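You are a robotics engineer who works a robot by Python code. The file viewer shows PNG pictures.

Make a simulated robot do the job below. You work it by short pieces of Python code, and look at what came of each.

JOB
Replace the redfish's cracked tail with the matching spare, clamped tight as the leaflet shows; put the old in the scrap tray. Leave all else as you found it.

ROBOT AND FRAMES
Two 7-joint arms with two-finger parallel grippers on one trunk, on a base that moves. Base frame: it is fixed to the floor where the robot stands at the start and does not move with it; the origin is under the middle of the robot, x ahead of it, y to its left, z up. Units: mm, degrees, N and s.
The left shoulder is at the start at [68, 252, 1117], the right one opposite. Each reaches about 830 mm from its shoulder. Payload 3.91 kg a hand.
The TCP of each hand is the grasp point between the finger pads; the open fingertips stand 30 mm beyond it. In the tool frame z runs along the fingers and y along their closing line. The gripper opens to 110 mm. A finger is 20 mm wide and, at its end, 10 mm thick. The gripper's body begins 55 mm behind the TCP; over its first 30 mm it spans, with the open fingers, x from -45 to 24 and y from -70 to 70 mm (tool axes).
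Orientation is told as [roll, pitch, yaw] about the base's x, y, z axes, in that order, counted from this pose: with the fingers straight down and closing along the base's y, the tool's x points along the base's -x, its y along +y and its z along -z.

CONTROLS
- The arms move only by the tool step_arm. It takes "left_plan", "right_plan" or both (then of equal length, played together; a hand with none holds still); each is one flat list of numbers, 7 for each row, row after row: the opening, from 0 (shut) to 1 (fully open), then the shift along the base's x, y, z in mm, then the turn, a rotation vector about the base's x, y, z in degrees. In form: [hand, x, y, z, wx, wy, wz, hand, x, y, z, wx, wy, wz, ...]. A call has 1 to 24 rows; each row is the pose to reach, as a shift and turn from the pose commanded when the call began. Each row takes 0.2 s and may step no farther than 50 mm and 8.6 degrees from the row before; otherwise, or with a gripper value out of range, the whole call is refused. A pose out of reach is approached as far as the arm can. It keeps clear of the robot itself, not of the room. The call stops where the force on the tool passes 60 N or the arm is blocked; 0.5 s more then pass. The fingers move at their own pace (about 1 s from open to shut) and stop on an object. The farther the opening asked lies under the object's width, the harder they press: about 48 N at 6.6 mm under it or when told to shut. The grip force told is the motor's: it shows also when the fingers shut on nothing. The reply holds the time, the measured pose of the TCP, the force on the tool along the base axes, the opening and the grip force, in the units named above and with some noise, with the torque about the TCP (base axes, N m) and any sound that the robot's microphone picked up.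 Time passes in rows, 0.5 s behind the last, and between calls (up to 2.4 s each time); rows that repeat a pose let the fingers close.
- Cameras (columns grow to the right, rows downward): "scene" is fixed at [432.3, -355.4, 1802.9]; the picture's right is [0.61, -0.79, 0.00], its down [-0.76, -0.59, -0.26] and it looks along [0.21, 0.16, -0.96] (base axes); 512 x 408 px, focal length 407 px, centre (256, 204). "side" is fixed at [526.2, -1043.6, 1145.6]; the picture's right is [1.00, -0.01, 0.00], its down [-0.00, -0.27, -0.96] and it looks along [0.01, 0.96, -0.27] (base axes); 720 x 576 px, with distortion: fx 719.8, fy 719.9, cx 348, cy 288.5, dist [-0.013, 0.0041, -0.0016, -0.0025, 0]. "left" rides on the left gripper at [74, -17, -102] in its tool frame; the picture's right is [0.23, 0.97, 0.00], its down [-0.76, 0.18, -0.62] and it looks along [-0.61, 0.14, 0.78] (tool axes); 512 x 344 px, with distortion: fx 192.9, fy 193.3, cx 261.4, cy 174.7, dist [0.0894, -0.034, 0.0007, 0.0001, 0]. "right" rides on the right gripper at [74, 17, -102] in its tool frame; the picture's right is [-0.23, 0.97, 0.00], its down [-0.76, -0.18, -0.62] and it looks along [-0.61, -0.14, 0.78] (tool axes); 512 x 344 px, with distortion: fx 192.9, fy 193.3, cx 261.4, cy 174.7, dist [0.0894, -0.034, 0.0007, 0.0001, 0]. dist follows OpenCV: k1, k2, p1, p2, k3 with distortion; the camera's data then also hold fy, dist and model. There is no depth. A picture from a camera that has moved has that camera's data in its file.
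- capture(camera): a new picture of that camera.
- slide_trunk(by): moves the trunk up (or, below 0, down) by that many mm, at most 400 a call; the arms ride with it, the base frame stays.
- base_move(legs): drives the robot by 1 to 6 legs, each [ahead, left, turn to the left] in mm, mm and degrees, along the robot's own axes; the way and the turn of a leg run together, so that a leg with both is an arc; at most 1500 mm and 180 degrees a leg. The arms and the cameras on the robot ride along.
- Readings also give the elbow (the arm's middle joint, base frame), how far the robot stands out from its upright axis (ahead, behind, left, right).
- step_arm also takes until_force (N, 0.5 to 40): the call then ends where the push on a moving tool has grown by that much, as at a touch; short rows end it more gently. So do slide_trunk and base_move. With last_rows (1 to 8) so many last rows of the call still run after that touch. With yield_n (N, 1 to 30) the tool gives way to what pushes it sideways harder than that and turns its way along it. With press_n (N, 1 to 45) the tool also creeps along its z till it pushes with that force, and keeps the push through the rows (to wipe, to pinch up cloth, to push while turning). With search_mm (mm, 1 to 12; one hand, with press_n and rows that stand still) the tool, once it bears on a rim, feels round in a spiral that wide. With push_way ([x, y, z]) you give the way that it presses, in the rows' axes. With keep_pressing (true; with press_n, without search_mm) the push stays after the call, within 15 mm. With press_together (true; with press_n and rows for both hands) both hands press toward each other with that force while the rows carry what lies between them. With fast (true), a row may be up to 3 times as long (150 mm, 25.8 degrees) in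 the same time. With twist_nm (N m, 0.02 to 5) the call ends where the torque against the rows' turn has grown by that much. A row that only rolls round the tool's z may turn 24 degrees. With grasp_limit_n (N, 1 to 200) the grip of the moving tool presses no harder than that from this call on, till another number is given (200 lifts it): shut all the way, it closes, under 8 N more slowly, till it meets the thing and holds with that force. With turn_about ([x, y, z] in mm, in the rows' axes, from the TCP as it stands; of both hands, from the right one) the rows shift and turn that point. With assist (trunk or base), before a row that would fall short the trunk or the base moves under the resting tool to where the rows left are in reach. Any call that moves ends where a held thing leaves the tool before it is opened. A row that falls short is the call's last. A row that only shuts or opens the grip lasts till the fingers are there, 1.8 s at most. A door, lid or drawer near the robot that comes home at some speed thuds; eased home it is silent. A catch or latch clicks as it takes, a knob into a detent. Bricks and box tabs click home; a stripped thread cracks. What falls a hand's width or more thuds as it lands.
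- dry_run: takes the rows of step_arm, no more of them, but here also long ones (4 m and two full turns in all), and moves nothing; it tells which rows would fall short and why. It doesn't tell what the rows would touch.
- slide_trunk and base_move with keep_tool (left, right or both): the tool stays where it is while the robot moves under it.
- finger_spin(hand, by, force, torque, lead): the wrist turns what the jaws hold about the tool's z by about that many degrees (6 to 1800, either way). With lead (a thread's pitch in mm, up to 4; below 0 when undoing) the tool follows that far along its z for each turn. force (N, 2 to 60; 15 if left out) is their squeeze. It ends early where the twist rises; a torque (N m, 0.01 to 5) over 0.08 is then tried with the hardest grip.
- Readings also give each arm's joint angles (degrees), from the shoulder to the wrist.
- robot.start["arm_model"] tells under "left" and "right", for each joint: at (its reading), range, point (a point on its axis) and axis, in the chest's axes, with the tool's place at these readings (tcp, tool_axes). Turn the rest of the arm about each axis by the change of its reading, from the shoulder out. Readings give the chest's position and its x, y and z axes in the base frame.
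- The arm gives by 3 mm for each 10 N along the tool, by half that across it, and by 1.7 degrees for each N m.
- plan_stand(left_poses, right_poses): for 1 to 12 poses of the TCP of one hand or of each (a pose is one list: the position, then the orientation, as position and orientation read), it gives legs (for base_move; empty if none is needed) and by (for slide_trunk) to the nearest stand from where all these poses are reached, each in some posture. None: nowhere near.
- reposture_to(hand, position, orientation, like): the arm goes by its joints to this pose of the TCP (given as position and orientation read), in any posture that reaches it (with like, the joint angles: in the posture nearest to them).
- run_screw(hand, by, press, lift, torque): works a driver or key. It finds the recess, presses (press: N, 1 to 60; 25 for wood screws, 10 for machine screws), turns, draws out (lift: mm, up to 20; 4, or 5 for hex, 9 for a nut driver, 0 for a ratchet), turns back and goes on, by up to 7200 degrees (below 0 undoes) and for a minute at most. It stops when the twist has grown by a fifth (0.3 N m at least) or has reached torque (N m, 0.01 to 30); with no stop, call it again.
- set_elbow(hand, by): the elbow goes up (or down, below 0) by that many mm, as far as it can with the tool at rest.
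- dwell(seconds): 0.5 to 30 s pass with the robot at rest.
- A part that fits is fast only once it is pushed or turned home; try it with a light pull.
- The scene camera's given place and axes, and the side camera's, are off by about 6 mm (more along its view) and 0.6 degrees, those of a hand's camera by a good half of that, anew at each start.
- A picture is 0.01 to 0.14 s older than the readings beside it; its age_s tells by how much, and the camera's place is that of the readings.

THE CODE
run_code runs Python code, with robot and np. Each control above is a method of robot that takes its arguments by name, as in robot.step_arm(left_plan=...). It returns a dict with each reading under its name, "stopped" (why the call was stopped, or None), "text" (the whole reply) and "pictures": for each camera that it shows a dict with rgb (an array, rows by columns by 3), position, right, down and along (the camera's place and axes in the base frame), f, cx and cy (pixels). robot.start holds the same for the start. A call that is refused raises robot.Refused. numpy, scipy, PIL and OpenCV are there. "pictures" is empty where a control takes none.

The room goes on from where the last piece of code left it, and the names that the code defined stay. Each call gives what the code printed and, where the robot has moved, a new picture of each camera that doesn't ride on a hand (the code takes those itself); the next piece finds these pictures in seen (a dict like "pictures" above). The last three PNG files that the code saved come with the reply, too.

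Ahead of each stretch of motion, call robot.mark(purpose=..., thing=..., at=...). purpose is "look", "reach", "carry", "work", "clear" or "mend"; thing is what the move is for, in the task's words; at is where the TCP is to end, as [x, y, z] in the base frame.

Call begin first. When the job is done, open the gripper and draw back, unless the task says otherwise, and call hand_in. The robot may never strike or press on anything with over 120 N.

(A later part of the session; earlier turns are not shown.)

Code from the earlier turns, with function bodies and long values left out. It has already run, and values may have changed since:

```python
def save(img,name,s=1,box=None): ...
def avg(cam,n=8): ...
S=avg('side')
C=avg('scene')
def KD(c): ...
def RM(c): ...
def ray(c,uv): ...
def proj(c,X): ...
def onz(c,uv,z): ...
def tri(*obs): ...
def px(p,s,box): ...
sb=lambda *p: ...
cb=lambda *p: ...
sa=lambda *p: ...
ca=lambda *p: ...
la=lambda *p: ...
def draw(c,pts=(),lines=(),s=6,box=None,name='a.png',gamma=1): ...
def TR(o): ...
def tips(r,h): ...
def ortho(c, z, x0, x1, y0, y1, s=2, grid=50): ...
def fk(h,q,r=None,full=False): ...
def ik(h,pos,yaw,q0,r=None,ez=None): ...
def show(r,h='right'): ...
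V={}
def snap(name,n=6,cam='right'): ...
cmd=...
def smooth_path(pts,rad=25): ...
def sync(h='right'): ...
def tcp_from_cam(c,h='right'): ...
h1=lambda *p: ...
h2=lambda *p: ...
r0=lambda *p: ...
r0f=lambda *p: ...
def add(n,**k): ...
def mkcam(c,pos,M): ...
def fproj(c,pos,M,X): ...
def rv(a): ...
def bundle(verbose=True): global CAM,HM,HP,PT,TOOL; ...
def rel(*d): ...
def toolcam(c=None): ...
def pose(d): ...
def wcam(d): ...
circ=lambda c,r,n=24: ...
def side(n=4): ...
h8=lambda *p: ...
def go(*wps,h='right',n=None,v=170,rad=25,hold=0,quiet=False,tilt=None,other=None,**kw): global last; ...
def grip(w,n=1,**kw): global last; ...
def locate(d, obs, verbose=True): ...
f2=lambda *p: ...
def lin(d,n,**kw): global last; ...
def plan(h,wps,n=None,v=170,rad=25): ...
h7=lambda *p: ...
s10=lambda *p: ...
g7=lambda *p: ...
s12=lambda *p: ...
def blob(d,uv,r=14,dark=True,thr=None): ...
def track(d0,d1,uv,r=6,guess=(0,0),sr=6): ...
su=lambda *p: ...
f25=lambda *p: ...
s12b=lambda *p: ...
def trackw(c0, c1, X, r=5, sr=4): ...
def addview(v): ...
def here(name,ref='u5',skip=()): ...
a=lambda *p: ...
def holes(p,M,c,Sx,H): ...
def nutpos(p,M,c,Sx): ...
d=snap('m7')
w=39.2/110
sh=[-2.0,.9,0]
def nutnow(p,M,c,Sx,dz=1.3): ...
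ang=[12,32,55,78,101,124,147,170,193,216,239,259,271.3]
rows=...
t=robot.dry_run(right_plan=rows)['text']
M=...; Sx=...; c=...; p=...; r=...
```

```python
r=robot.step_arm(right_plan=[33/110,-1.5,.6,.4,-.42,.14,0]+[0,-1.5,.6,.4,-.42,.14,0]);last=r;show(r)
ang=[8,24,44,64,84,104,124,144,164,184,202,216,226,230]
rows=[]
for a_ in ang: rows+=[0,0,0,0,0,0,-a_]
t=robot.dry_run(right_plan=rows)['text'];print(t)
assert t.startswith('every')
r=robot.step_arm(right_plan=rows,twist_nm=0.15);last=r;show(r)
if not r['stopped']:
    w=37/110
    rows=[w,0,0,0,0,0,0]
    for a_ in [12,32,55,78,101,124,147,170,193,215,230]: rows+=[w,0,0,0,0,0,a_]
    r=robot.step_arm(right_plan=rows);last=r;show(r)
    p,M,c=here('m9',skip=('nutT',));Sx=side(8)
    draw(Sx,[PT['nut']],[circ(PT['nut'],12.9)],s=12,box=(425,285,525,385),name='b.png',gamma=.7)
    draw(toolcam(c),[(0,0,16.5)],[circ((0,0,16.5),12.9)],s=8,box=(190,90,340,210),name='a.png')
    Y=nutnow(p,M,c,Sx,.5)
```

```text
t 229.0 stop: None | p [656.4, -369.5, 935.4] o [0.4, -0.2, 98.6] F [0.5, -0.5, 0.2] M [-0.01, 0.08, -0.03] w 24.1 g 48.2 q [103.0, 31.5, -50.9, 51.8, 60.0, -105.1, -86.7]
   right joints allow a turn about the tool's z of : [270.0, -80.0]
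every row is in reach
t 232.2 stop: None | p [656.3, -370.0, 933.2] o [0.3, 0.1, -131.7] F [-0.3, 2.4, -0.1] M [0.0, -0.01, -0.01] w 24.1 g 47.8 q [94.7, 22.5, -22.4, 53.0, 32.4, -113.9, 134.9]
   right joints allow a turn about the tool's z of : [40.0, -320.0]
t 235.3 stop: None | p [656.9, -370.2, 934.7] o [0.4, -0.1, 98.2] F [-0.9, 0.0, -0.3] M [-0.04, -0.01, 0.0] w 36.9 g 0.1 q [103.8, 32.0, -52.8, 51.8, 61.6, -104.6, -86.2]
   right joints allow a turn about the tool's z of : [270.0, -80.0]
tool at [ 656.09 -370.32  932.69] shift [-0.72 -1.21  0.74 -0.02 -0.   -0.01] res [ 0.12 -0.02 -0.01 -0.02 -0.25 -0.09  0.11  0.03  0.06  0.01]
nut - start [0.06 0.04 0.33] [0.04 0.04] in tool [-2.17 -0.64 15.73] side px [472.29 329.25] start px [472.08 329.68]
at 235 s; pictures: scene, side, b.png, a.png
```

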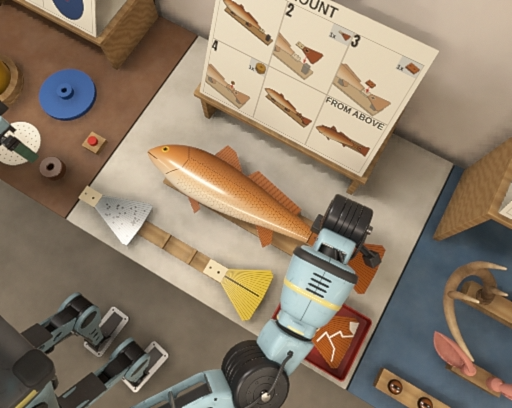

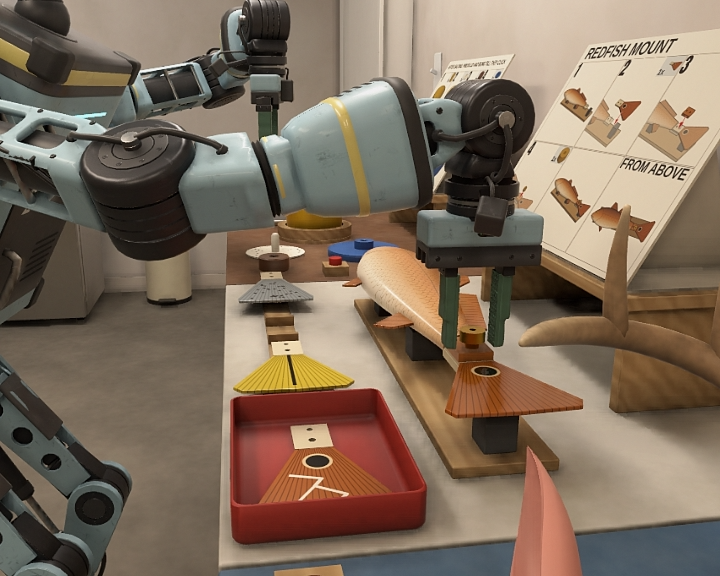

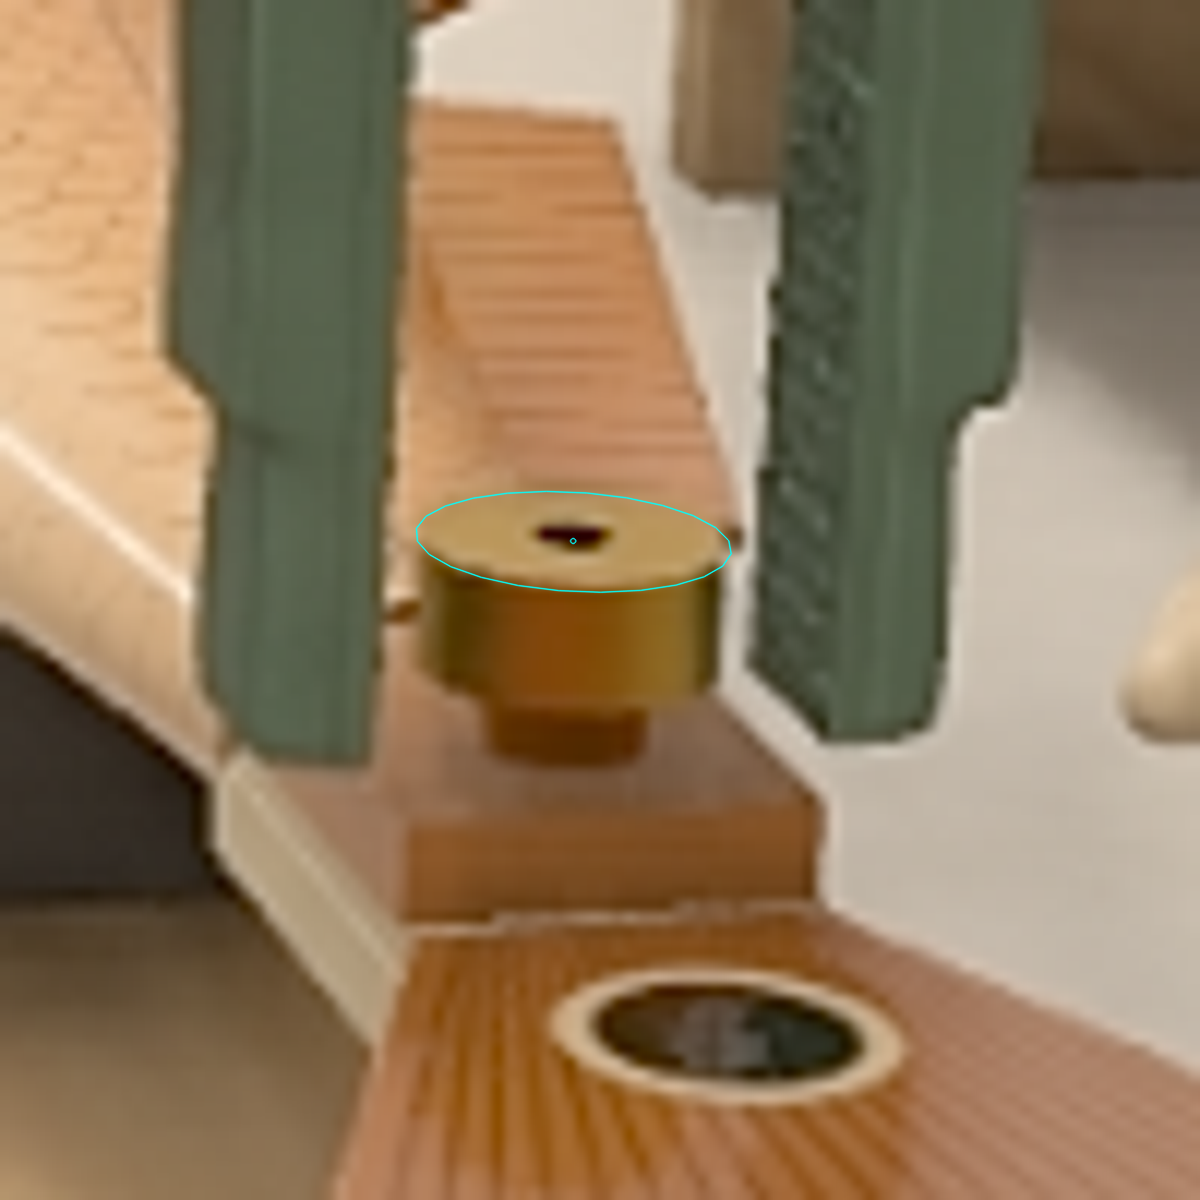

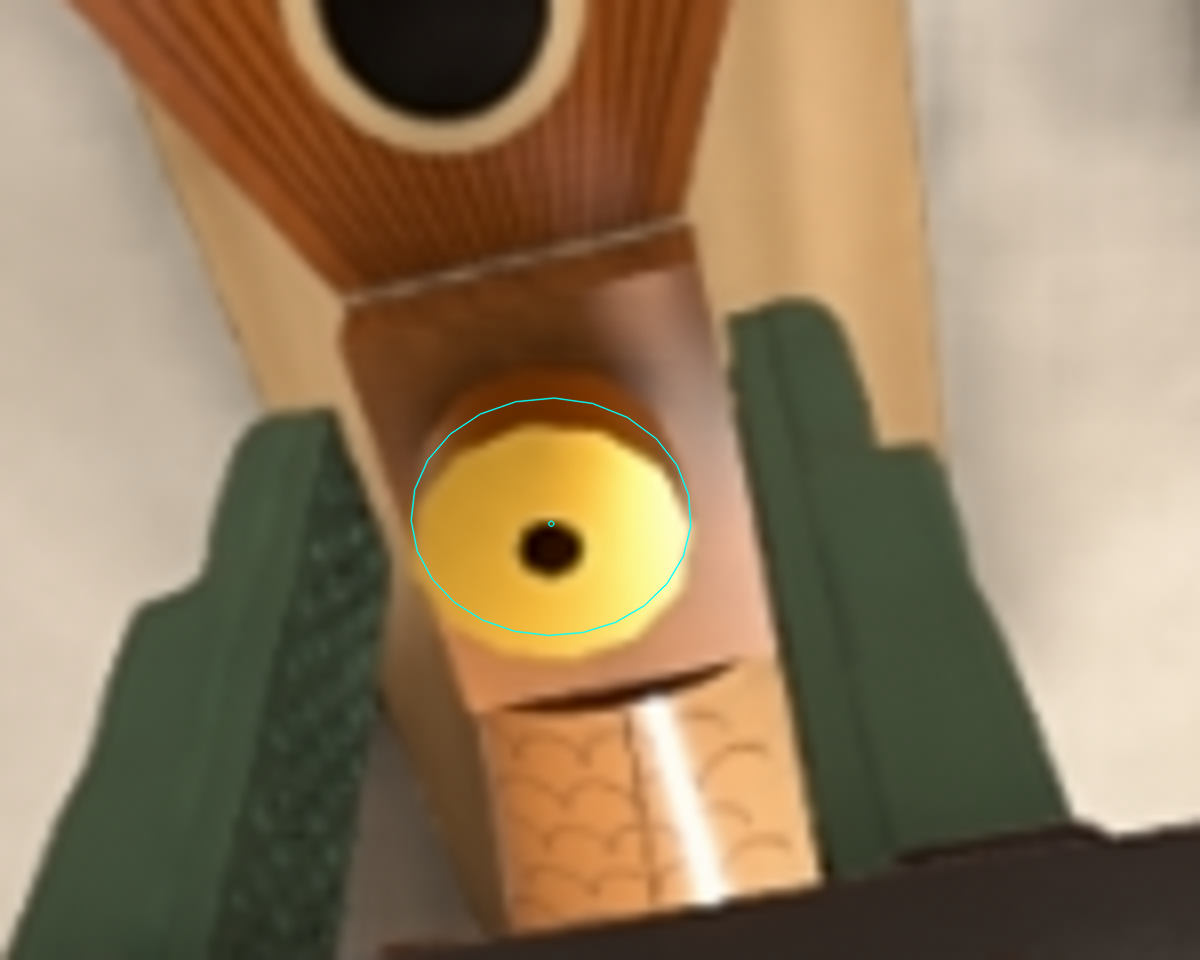

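```python
r=robot.step_arm(right_plan=[33/110,.2,1.8,0,0,0,0]);last=r;show(r)
r=robot.finger_spin(hand='right',by=360,force=25,torque=0.5,lead=1.0);last=r;show(r);print(r['text'])
d=snap('m10');Sx=side(8)
draw(Sx,[PT['nut']],[circ(PT['nut'],12.9)],s=12,box=(425,285,525,385),name='b.png',gamma=.7)
draw(toolcam(d),[(0,0,16.5)],[circ((0,0,16.5),12.9)],s=8,box=(190,90,340,210),name='a.png')
```

```text
t 236.0 stop: None | p [656.0, -367.8, 934.4] o [0.4, -0.2, 98.5] F [0.0, -0.5, -0.3] M [0.02, -0.02, 0.02] w 33.4 g 0.0 q [103.8, 31.8, -52.7, 51.8, 61.5, -104.7, -86.1]
   right joints allow a turn about the tool's z of : [270.0, -80.0]
t 272.9 stop: the arm has no room for the strokes | p [658.5, -369.0, 931.1] o [-0.3, -0.1, -173.6] F [-0.7, 1.1, 0.4] M [0.02, 0.02, 0.04] w 24.8 g 22.9 q [94.3, 19.5, -15.9, 51.3, 25.1, -114.9, 173.3]
   fingers rolled : 289.0
   strokes : 9
time: 272.9
left_position: [399.4, 250.6, 1069.5]
left_orientation: [0.0, -0.1, 0.0]
left_contact_force: [-0.2, -0.5, -0.3]
left_moment: [-0.02, 0.0, -0.02]
left_gripper_width: 109.7
left_grip_force: 0.1
left_joint angles: [129.2, 56.7, -75.9, 122.6, -71.9, 105.9, -110.8]
left_elbow: [271.2, 515.1, 1167.5]
right_position: [658.5, -369.0, 931.1]
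right_orientation: [-0.3, -0.1, -173.6]
right_contact_force: [-0.7, 1.1, 0.4]
right_moment: [0.02, 0.02, 0.04]
right_gripper_width: 24.8
right_grip_force: 22.9
right_joint angles: [94.3, 19.5, -15.9, 51.3, 25.1, -114.9, 173.3]
right_elbow: [367.8, -355.0, 1019.0]
trunk travel left (down, up): [-383.0, 131.0]
robot x, y, heading: [1.6, -0.7, -0.2]
stands out: [760.0, 297.0, 584.0, 428.0]
chest position: [49.9, 0.9, 1129.4]
chest axes: [[0.8807, 0.0, -0.4737], [-0.0001, 1.0, -0.0002], [0.4737, 0.0002, 0.8807]]
fingers rolled: 289.0
strokes: 9
stopped: the arm has no room for the strokes
at 273 s; pictures: scene, side, b.png, a.png
```

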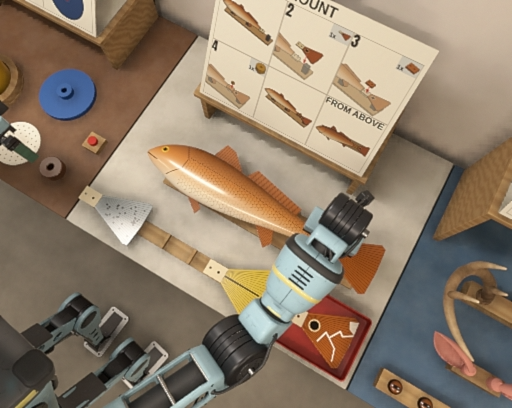

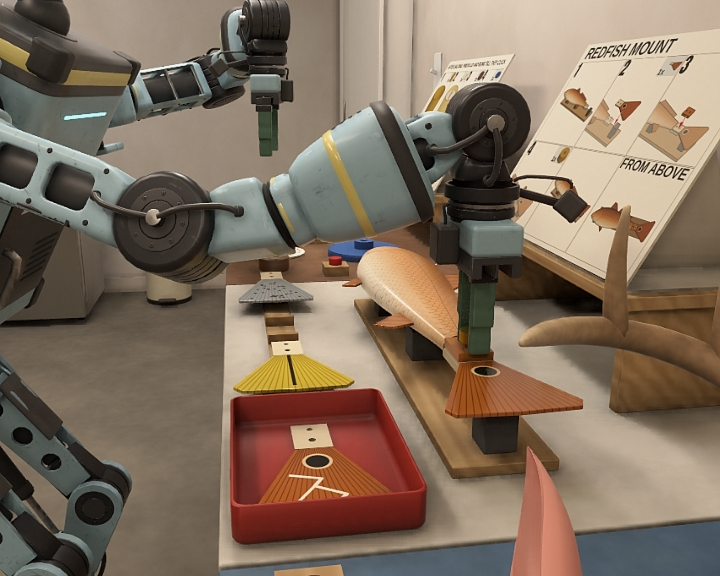

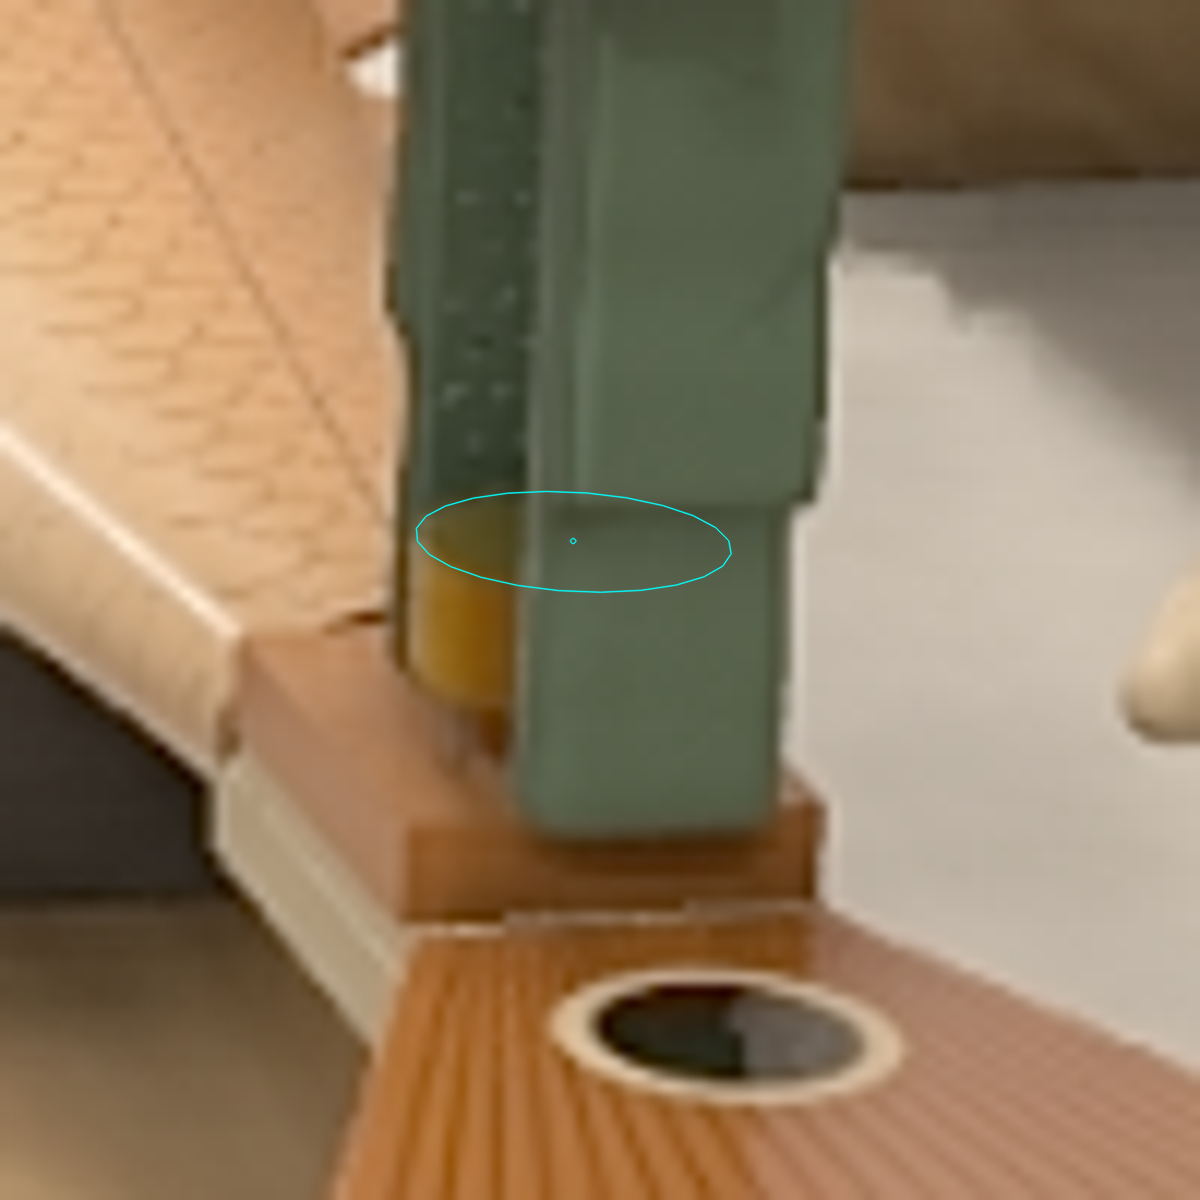

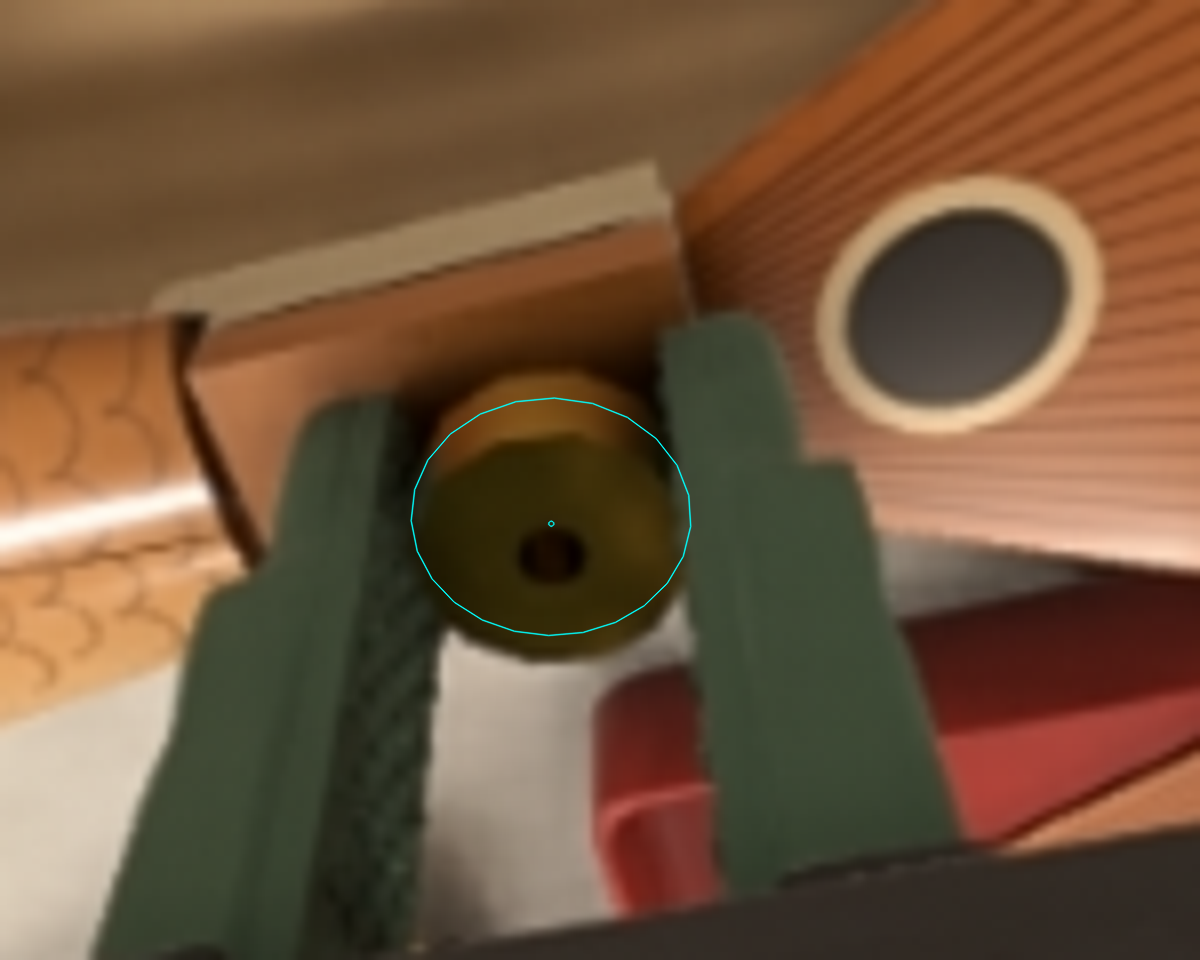

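```python
w=38/110
t=robot.dry_run(right_plan=[w,0,0,0,0,0,3])['text'];print(t)
rows=[w,0,0,0,0,0,0]
print(robot.dry_run(right_plan=rows)['text'])
r=robot.step_arm(right_plan=rows);last=r;show(r)
```

```text
every row is in reach
every row is in reach
t 273.6 stop: None | p [657.9, -370.0, 931.2] o [-0.3, -0.1, -173.7] F [0.0, 0.5, -0.3] M [0.01, -0.01, -0.01] w 37.8 g 0.1 q [94.5, 19.5, -15.9, 51.0, 25.0, -114.8, 173.3]
   left_mean force : [-0.19, 0.06, -0.06]
   right_mean force : [-0.8, 0.36, -0.07]
   right joints allow a turn about the tool's z of : [0.0, -360.0]
at 274 s; pictures: scene, side
```

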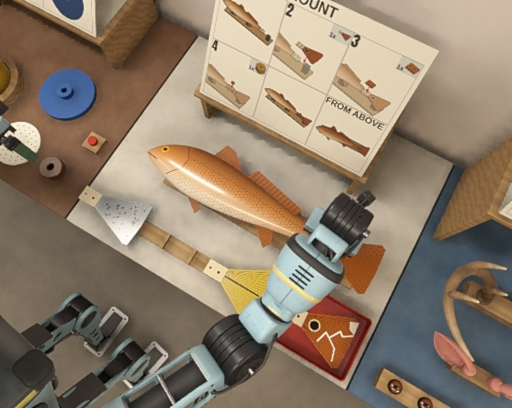

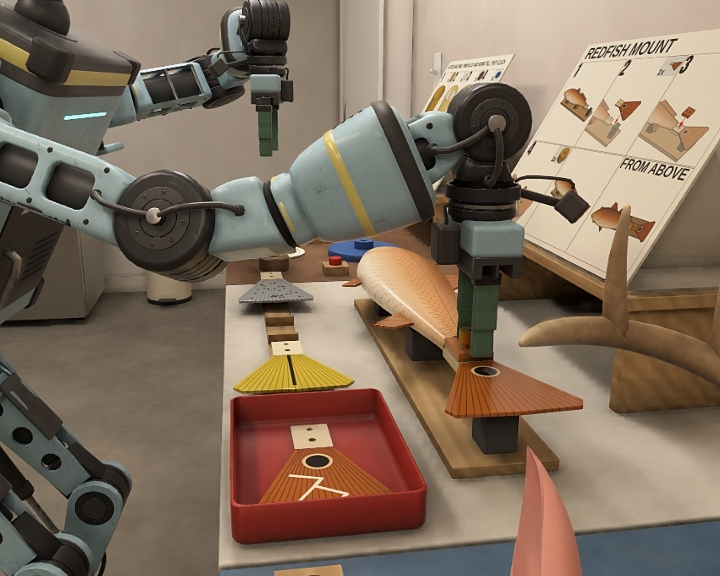

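```python
sh=[-1.5,.8,1.8]
rows=[w,0,0,.6,0,0,6, w,*sh,0,0,14]
for a_ in [34,57,80,103,126,149,172,195,218,241,260,272]: rows+=[w,*sh,0,0,a_]
t=robot.dry_run(right_plan=rows)['text'];print(t)
if t.startswith('every'):
    r=robot.step_arm(right_plan=rows);last=r;show(r)
    p,M,c=here('m11',skip=('nutT',));Sx=side(10)
    draw(Sx,[PT['nut']],[circ(PT['nut'],12.9)],s=12,box=(425,285,525,385),name='b.png',gamma=.7)
    draw(toolcam(c),[(0,0,16.5)],[circ((0,0,16.5),12.9)],s=8,box=(190,90,340,210),name='a.png')
    Y=nutnow(p,M,c,Sx,0)
```

```text
every row is in reach
t 276.7 stop: None | p [655.0, -368.0, 933.0] o [-0.2, -0.2, 98.4] F [-0.4, 0.2, 0.2] M [0.01, -0.03, -0.01] w 37.8 g 0.1 q [102.9, 32.3, -51.6, 53.3, 61.0, -104.6, -85.7]
   right joints allow a turn about the tool's z of : [270.0, -90.0]
tool at [ 656.5  -368.13  931.45] shift [ 1.08  0.59 -0.97  0.05  0.18 -0.44] res [-0.03  0.4  -0.44  0.76 -0.23 -0.72  0.68  0.59 -0.15 -0.83]
nut - start [ 0.39 -0.2  -0.14] [0.6 0.6] in tool [ 0.28 -0.09 14.97] side px [472.08 329.71] start px [472.08 329.68]
at 277 s; pictures: scene, side, b.png, a.png
```

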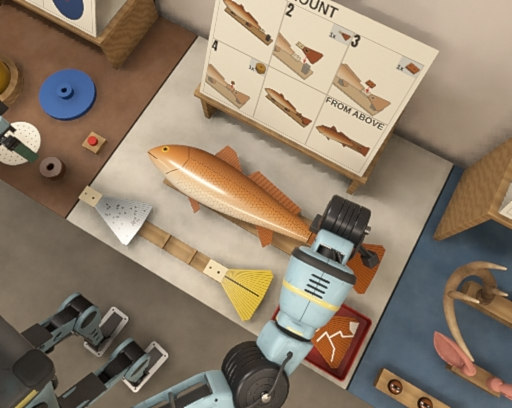

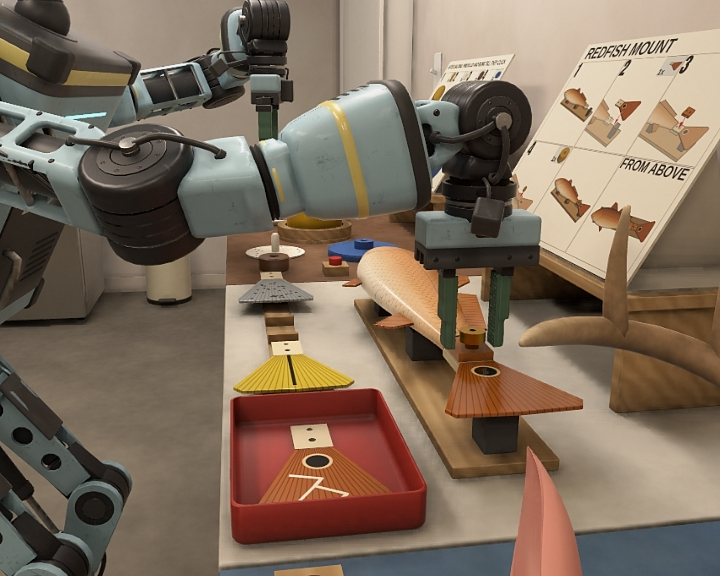

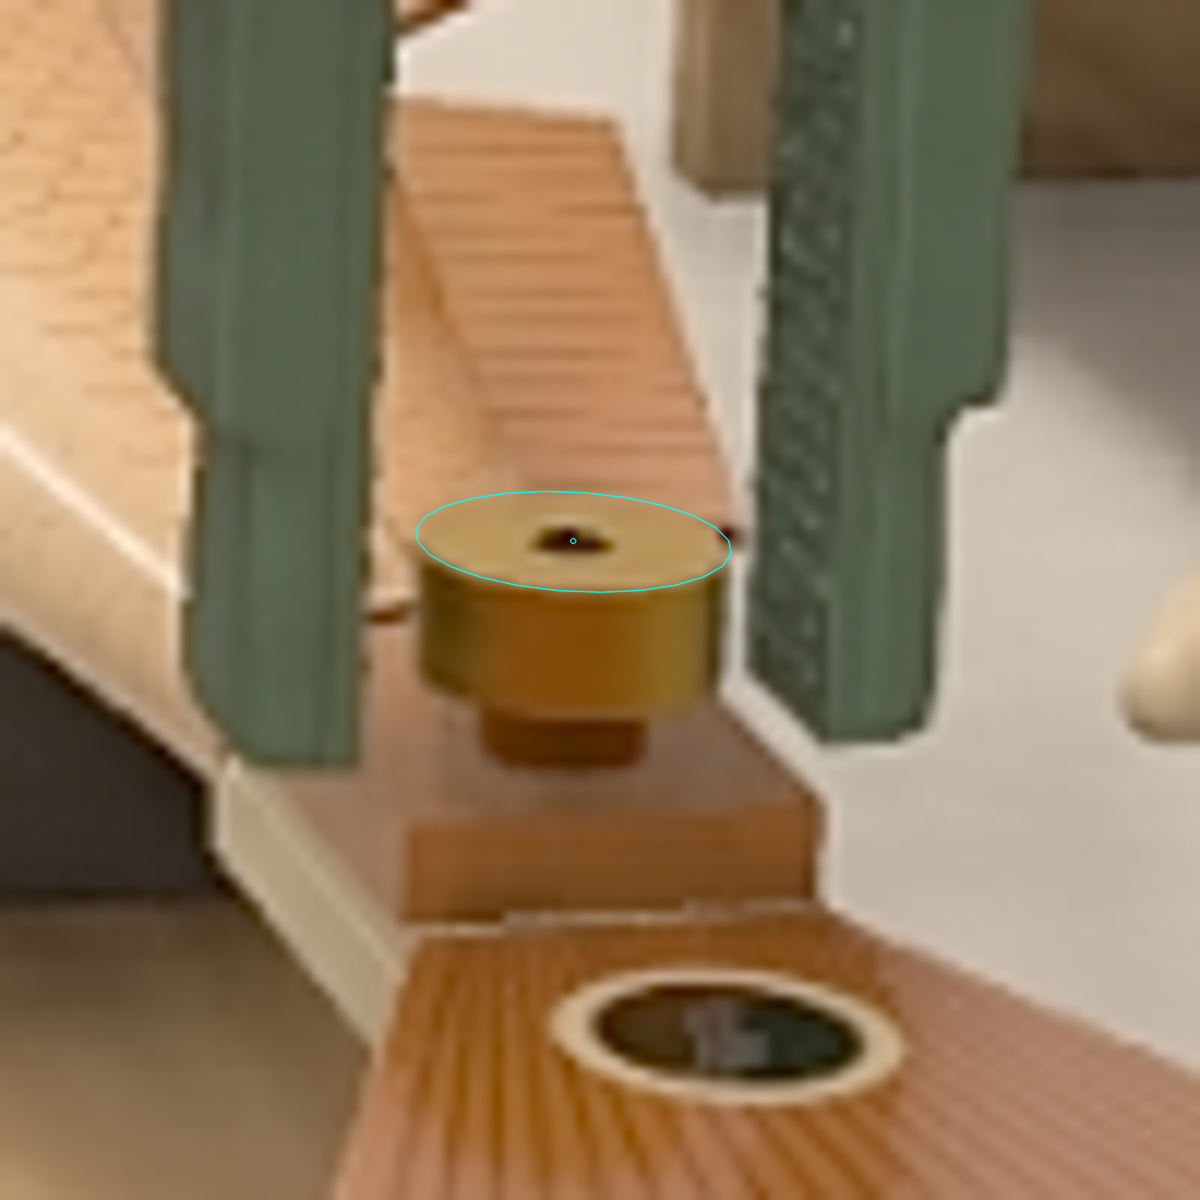

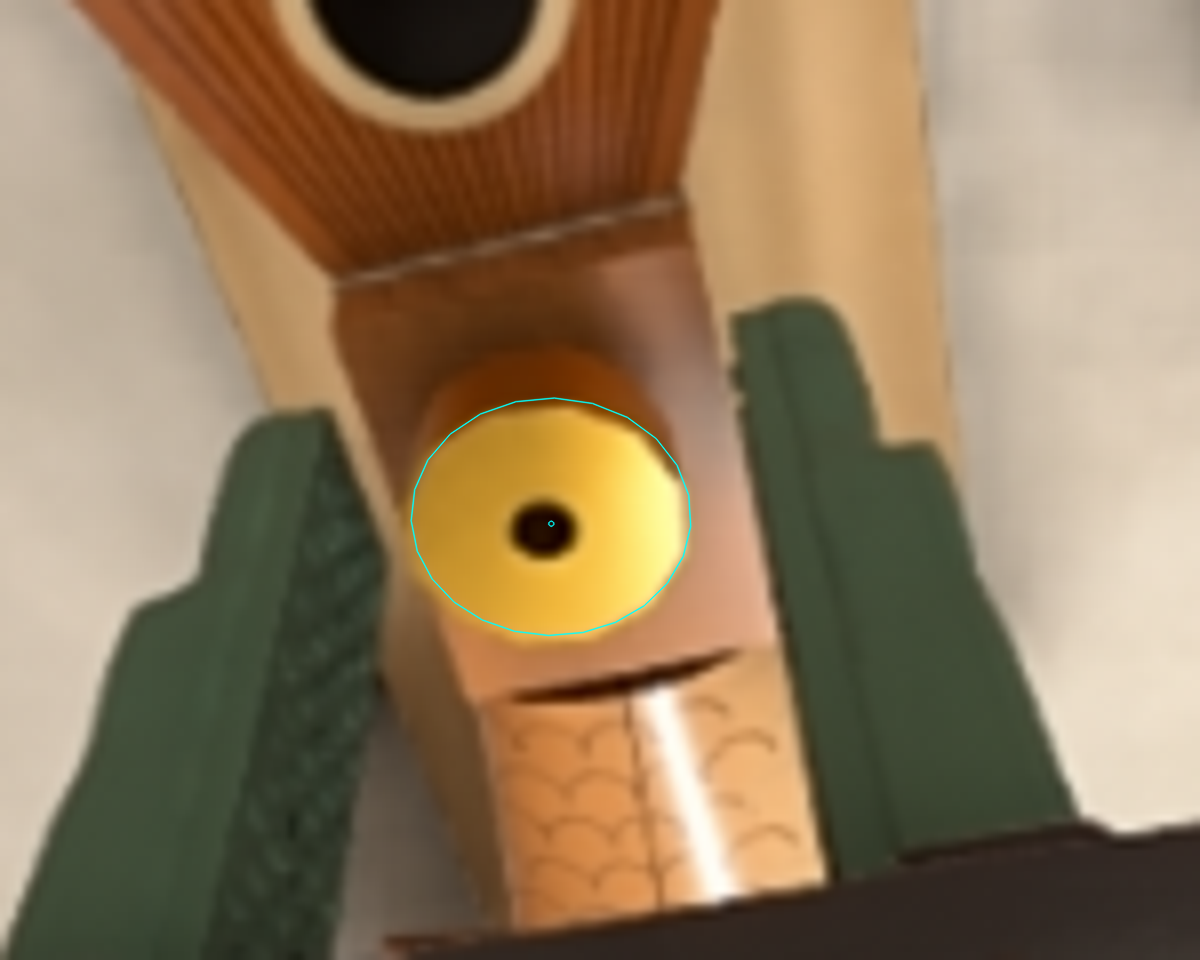

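```python
r=robot.step_arm(right_plan=[0,.4,0,0,0,0,0]);last=r;show(r)
d0=snap('m12',6)
rows=[]
for k in range(1,25): rows+=[0,0,0,0,0,0,-1.5*k]
r=robot.step_arm(right_plan=rows,twist_nm=0.4);last=r;show(r)
d=snap('m13',6)
save(np.hstack([d0['rgb'][110:190,215:305],d['rgb'][110:190,215:305]]),'a.png',7)
```

```text
t 277.3 stop: None | p [655.4, -370.2, 932.4] o [-0.3, -0.1, 98.3] F [-1.0, -1.7, 0.8] M [0.07, 0.19, -0.05] w 24.6 g 48.0 q [103.0, 32.1, -51.6, 52.6, 60.8, -104.5, -86.0]
   right joints allow a turn about the tool's z of : [270.0, -90.0]
t 281.3 stop: stopped in row 11 (right hand): the torque grew by the amount asked; the commanded pose is now the measured one | p [657.0, -368.8, 933.8] o [-0.1, -0.1, 83.3] F [0.3, 1.4, 0.8] M [-0.05, -0.02, -0.1] w 24.3 g 47.8 q [102.3, 31.6, -49.7, 52.8, 59.1, -105.3, -71.3]
   right joints allow a turn about the tool's z of : [250.0, -100.0]
   stopped in row 11 (right hand) : the torque grew by the amount asked; the commanded pose is now the measured one
at 281 s; pictures: scene, side, a.png
```

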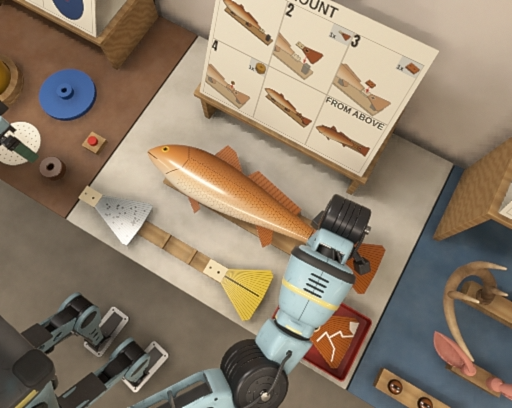

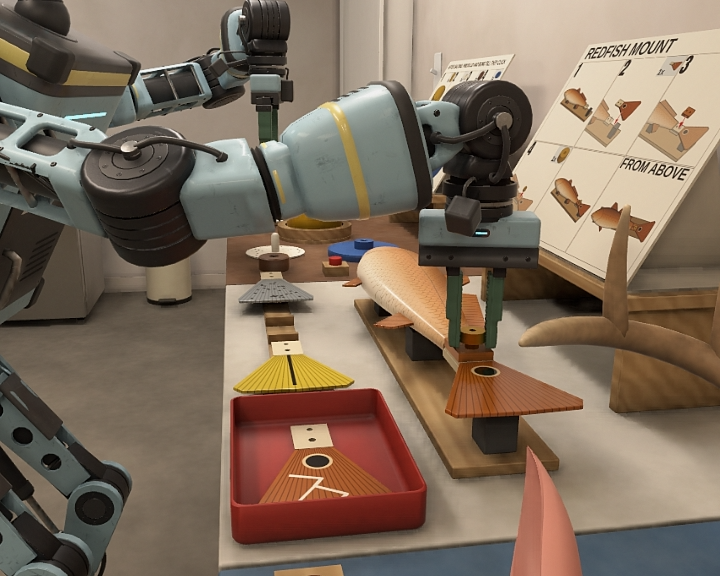

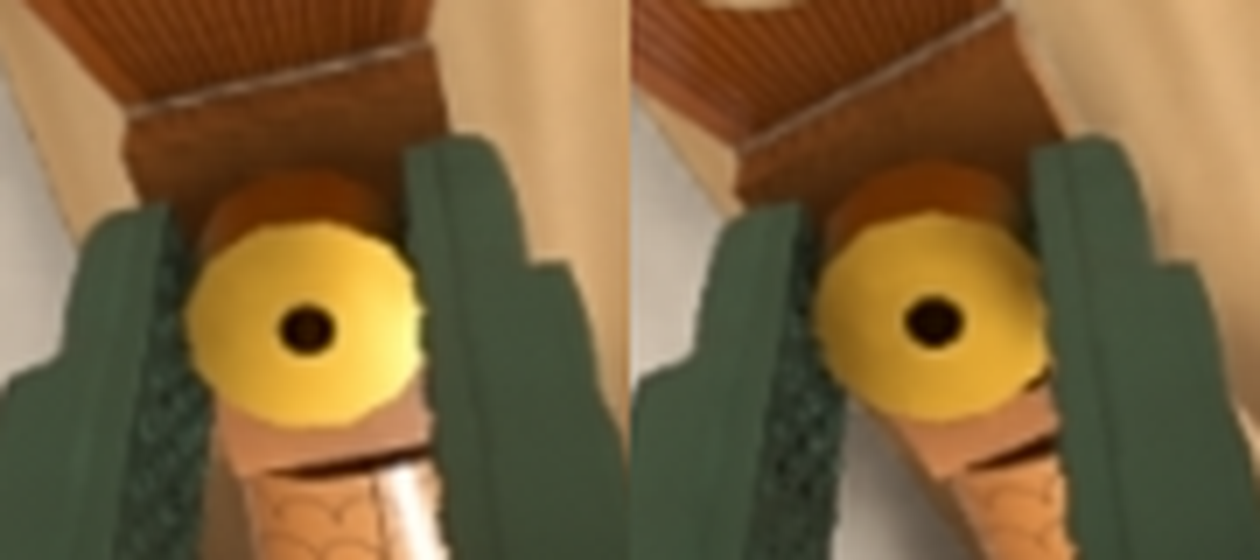

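```python
from scipy.ndimage import map_coordinates,gaussian_filter1d
def facets(name,zt):
    d=V[name];tc=toolcam(d);ctr=onz(tc,blob(d,h8(550,535),r=8),zt)
    th=np.radians(np.arange(0,360,2.));rs=np.arange(10.5,15,.05);Rr=[];W=[]
    g=d['rgb'][...,1]*1.0
    for t in th:
        uv=proj(tc,ctr+np.outer(rs,[np.cos(t),np.sin(t),0]))
        pr=np.stack([map_coordinates(d['rgb'][...,k],[uv[:,1],uv[:,0]],order=3) for k in range(3)])
        gr=np.linalg.norm(gaussian_filter1d(pr,4,axis=1,order=1),axis=0);i=gr.argmax();Rr.append(rs[i]);W.append(gr[i])
    Rr=np.array(Rr);ok=(np.abs(np.degrees(th)-90)>35)&(np.abs(Rr-np.median(Rr))<.9)
    out=[]
    for n in (10,12,14,16):
        A=np.stack([np.ones_like(th)]+[f(k*th) for k in(1,2,3,n) for f in(np.cos,np.sin)],1)
        x=np.linalg.lstsq(A[ok],Rr[ok],rcond=None)[0];ph=np.degrees(np.arctan2(x[-1],x[-2]))/n
        yaw=d['ori'][2]
        out.append((n,round(np.hypot(*x[-2:]),2),'tool',round(ph%(360/n),1),'world',round((180+yaw-ph)%(360/n),1)))
    print(name,round(np.median(Rr),2),max(out,key=lambda o:o[1]))
for n,z in(('h3',15),('m3',16.6),('m6',16.6),('m8',15.4),('m9',15.7),('m11',15.3),('m12',15.3),('m13',15.3)): facets(n,z)
```

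```text
h3 12.7 (12, np.float64(0.16), 'tool', np.float64(29.4), 'world', np.float64(8.5))
m3 12.75 (12, np.float64(0.15), 'tool', np.float64(1.5), 'world', np.float64(7.0))
m6 12.65 (12, np.float64(0.14), 'tool', np.float64(1.6), 'world', np.float64(7.1))
m8 12.8 (12, np.float64(0.18), 'tool', np.float64(12.4), 'world', np.float64(26.2))
m9 12.8 (12, np.float64(0.19), 'tool', np.float64(4.9), 'world', np.float64(3.3))
m11 12.8 (12, np.float64(0.15), 'tool', np.float64(23.4), 'world', np.float64(15.0))
m12 12.7 (12, np.float64(0.13), 'tool', np.float64(24.5), 'world', np.float64(13.8))
m13 12.65 (12, np.float64(0.15), 'tool', np.float64(12.1), 'world', np.float64(11.2))
at 281 s; pictures: none, as the robot has not moved
```

```python
rows=[]
for k in range(1,21): rows+=[0,0,0,0,0,0,-1.5*k]
r=robot.step_arm(right_plan=rows,twist_nm=0.68);last=r;show(r)
d=snap('m14',8);facets('m14',15.3)
Sx=side(8);draw(Sx,[PT['nut']],[circ(PT['nut'],12.9)],s=6,box=(410,285,600,480),name='b.png')
```

```text
t 287.2 stop: None | p [657.1, -369.0, 933.8] o [0.0, 0.2, 53.9] F [-0.9, -1.2, 0.7] M [0.01, 0.04, 0.08] w 24.4 g 47.4 q [101.2, 30.4, -45.9, 52.4, 55.5, -106.7, -42.8]
   right joints allow a turn about the tool's z of : [220.0, -130.0]
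m14 12.6 (12, np.float64(0.11), 'tool', np.float64(19.5), 'world', np.float64(4.4))
at 287 s; pictures: scene, side, b.png
```

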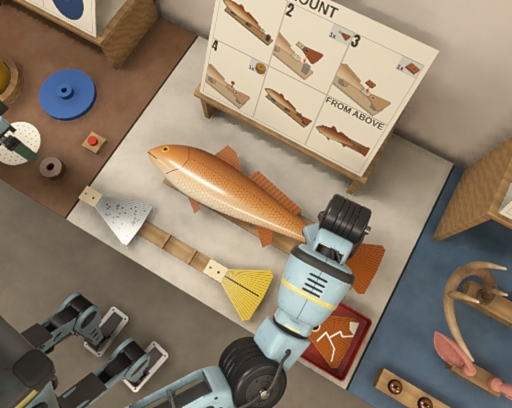

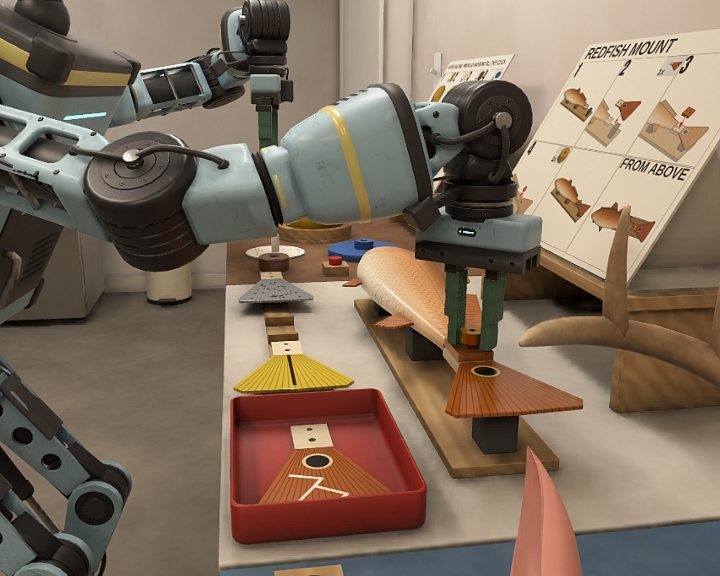

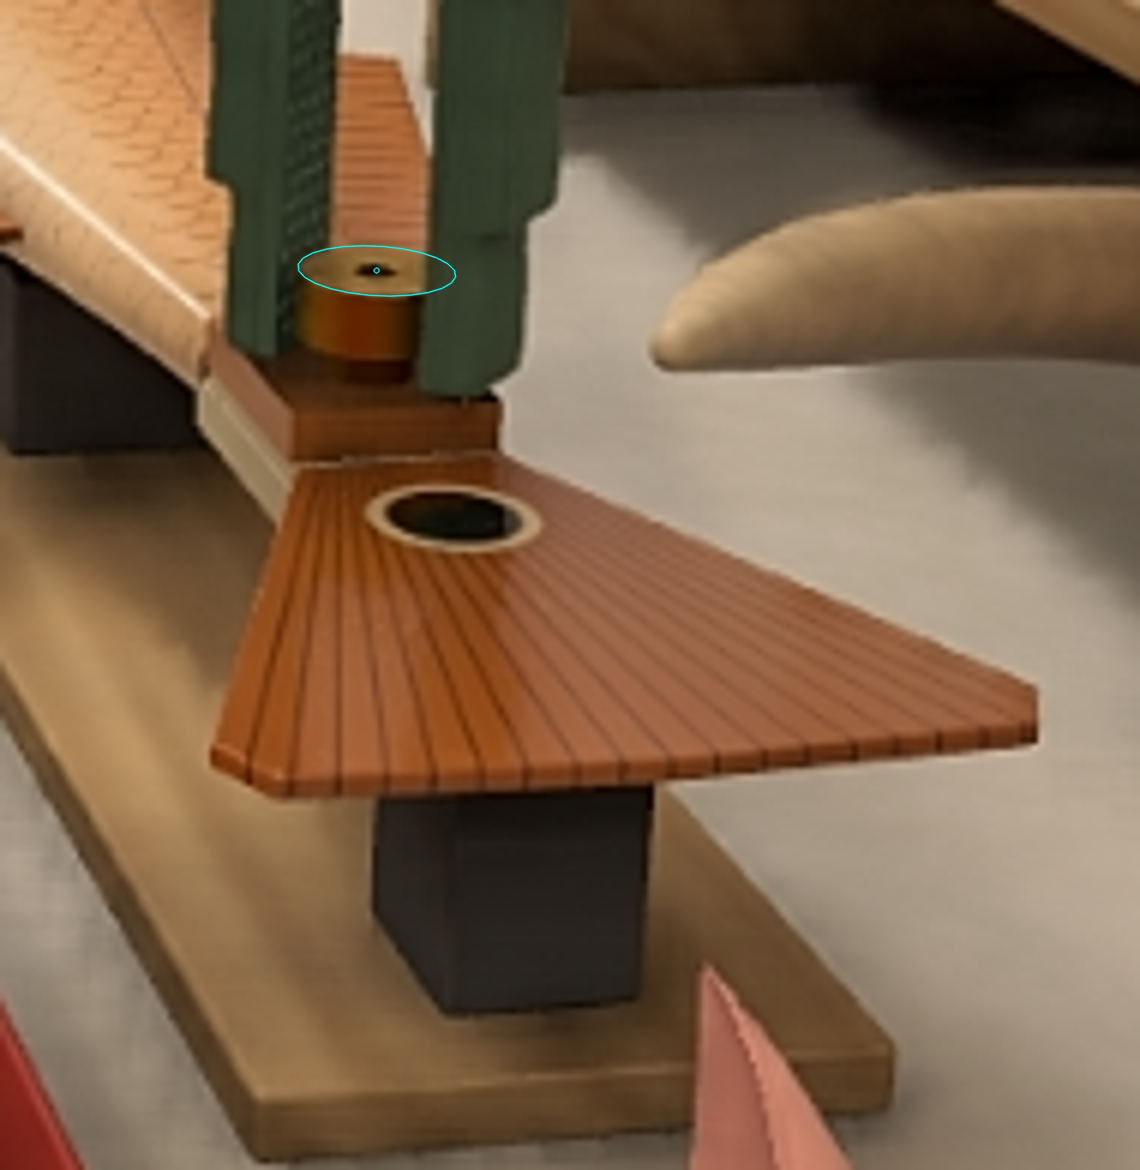

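```python
r=robot.finger_spin(hand='right',by=45,force=48,torque=0.45,lead=1.0);last=r;show(r)
d=snap('m15',8);facets('m15',15.3)
Sx=side(8);draw(Sx,[PT['nut']],[circ(PT['nut'],12.9)],s=6,box=(410,285,600,480),name='b.png')
```

```text
t 293.6 stop: the twist at the wrist rose to the torque asked for | p [656.9, -369.3, 933.8] o [0.0, -0.1, 44.2] F [-0.3, -0.2, -0.7] M [0.0, 0.02, -0.01] w 38.1 g 0.0 q [100.4, 30.1, -44.0, 52.8, 54.0, -107.3, -33.5]
   left_mean force : [-0.04, -0.07, 0.03]
   right_mean force : [-0.37, 0.05, -0.12]
   fingers rolled : 5.0
   strokes : 2
m15 12.65 (12, np.float64(0.14), 'tool', np.float64(11.0), 'world', np.float64(3.2))
at 294 s; pictures: scene, side, b.png
```

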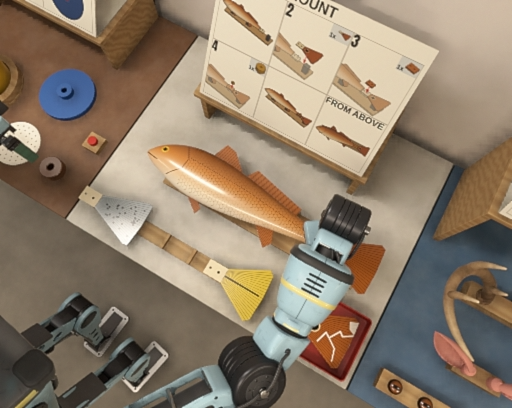

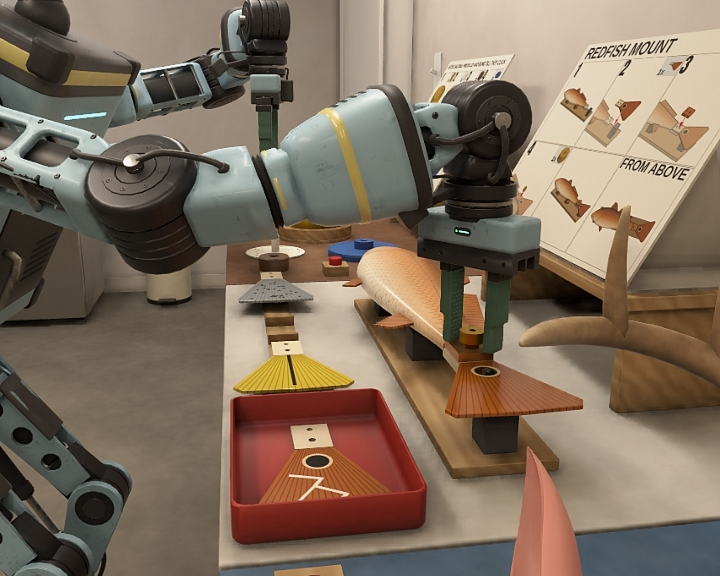

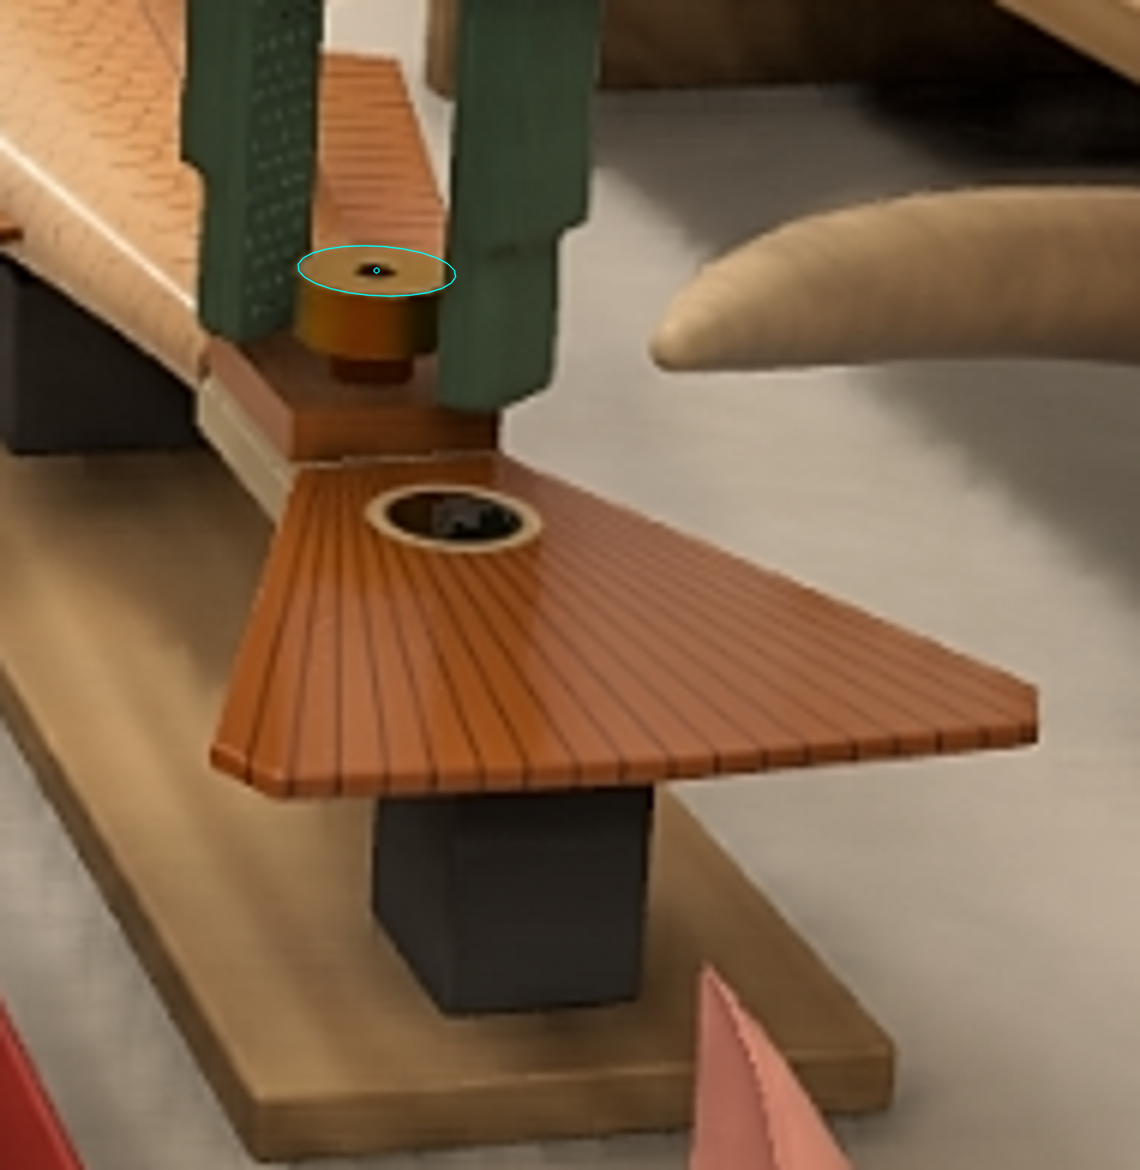

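```python
cmd['right']=dict(p=np.array([656.5,-368.3,932.5]),yaw=44.2,w=38.)
W=[[656.5,-368.3,990,44.2,44],[380,-500,1040,15,110]]
rows,Q=plan('right',W,v=190,rad=28);t=robot.dry_run(right_plan=np.ravel(rows).tolist())['text'];print(t)
if t.startswith('every'):
    robot.mark(purpose='clear',thing='redfish mount',at=[380,-500,1040])
    r=go(*W,v=190,rad=28)
    CF=avg('scene',8);SF=side(8)
    save(np.hstack([C['rgb'][110:400,60:420],CF['rgb'][110:400,60:420]]),'a.png',2.2)
    save(np.hstack([S['rgb'][310:430,430:590],SF['rgb'][310:430,430:590]]),'b.png',5)
```

```text
every row is in reach
t 296.5 stop: None | p [379.4, -502.1, 1040.8] o [-0.2, -0.4, 14.6] F [1.0, 0.3, 0.7] M [0.02, 0.03, 0.02] w 108.2 g 0.0 q [108.0, 89.3, -59.5, 110.7, 97.0, -108.5, 8.0]
   right joints allow a turn about the tool's z of : [160.0, -180.0]
at 297 s; pictures: scene, side, a.png, b.png
```

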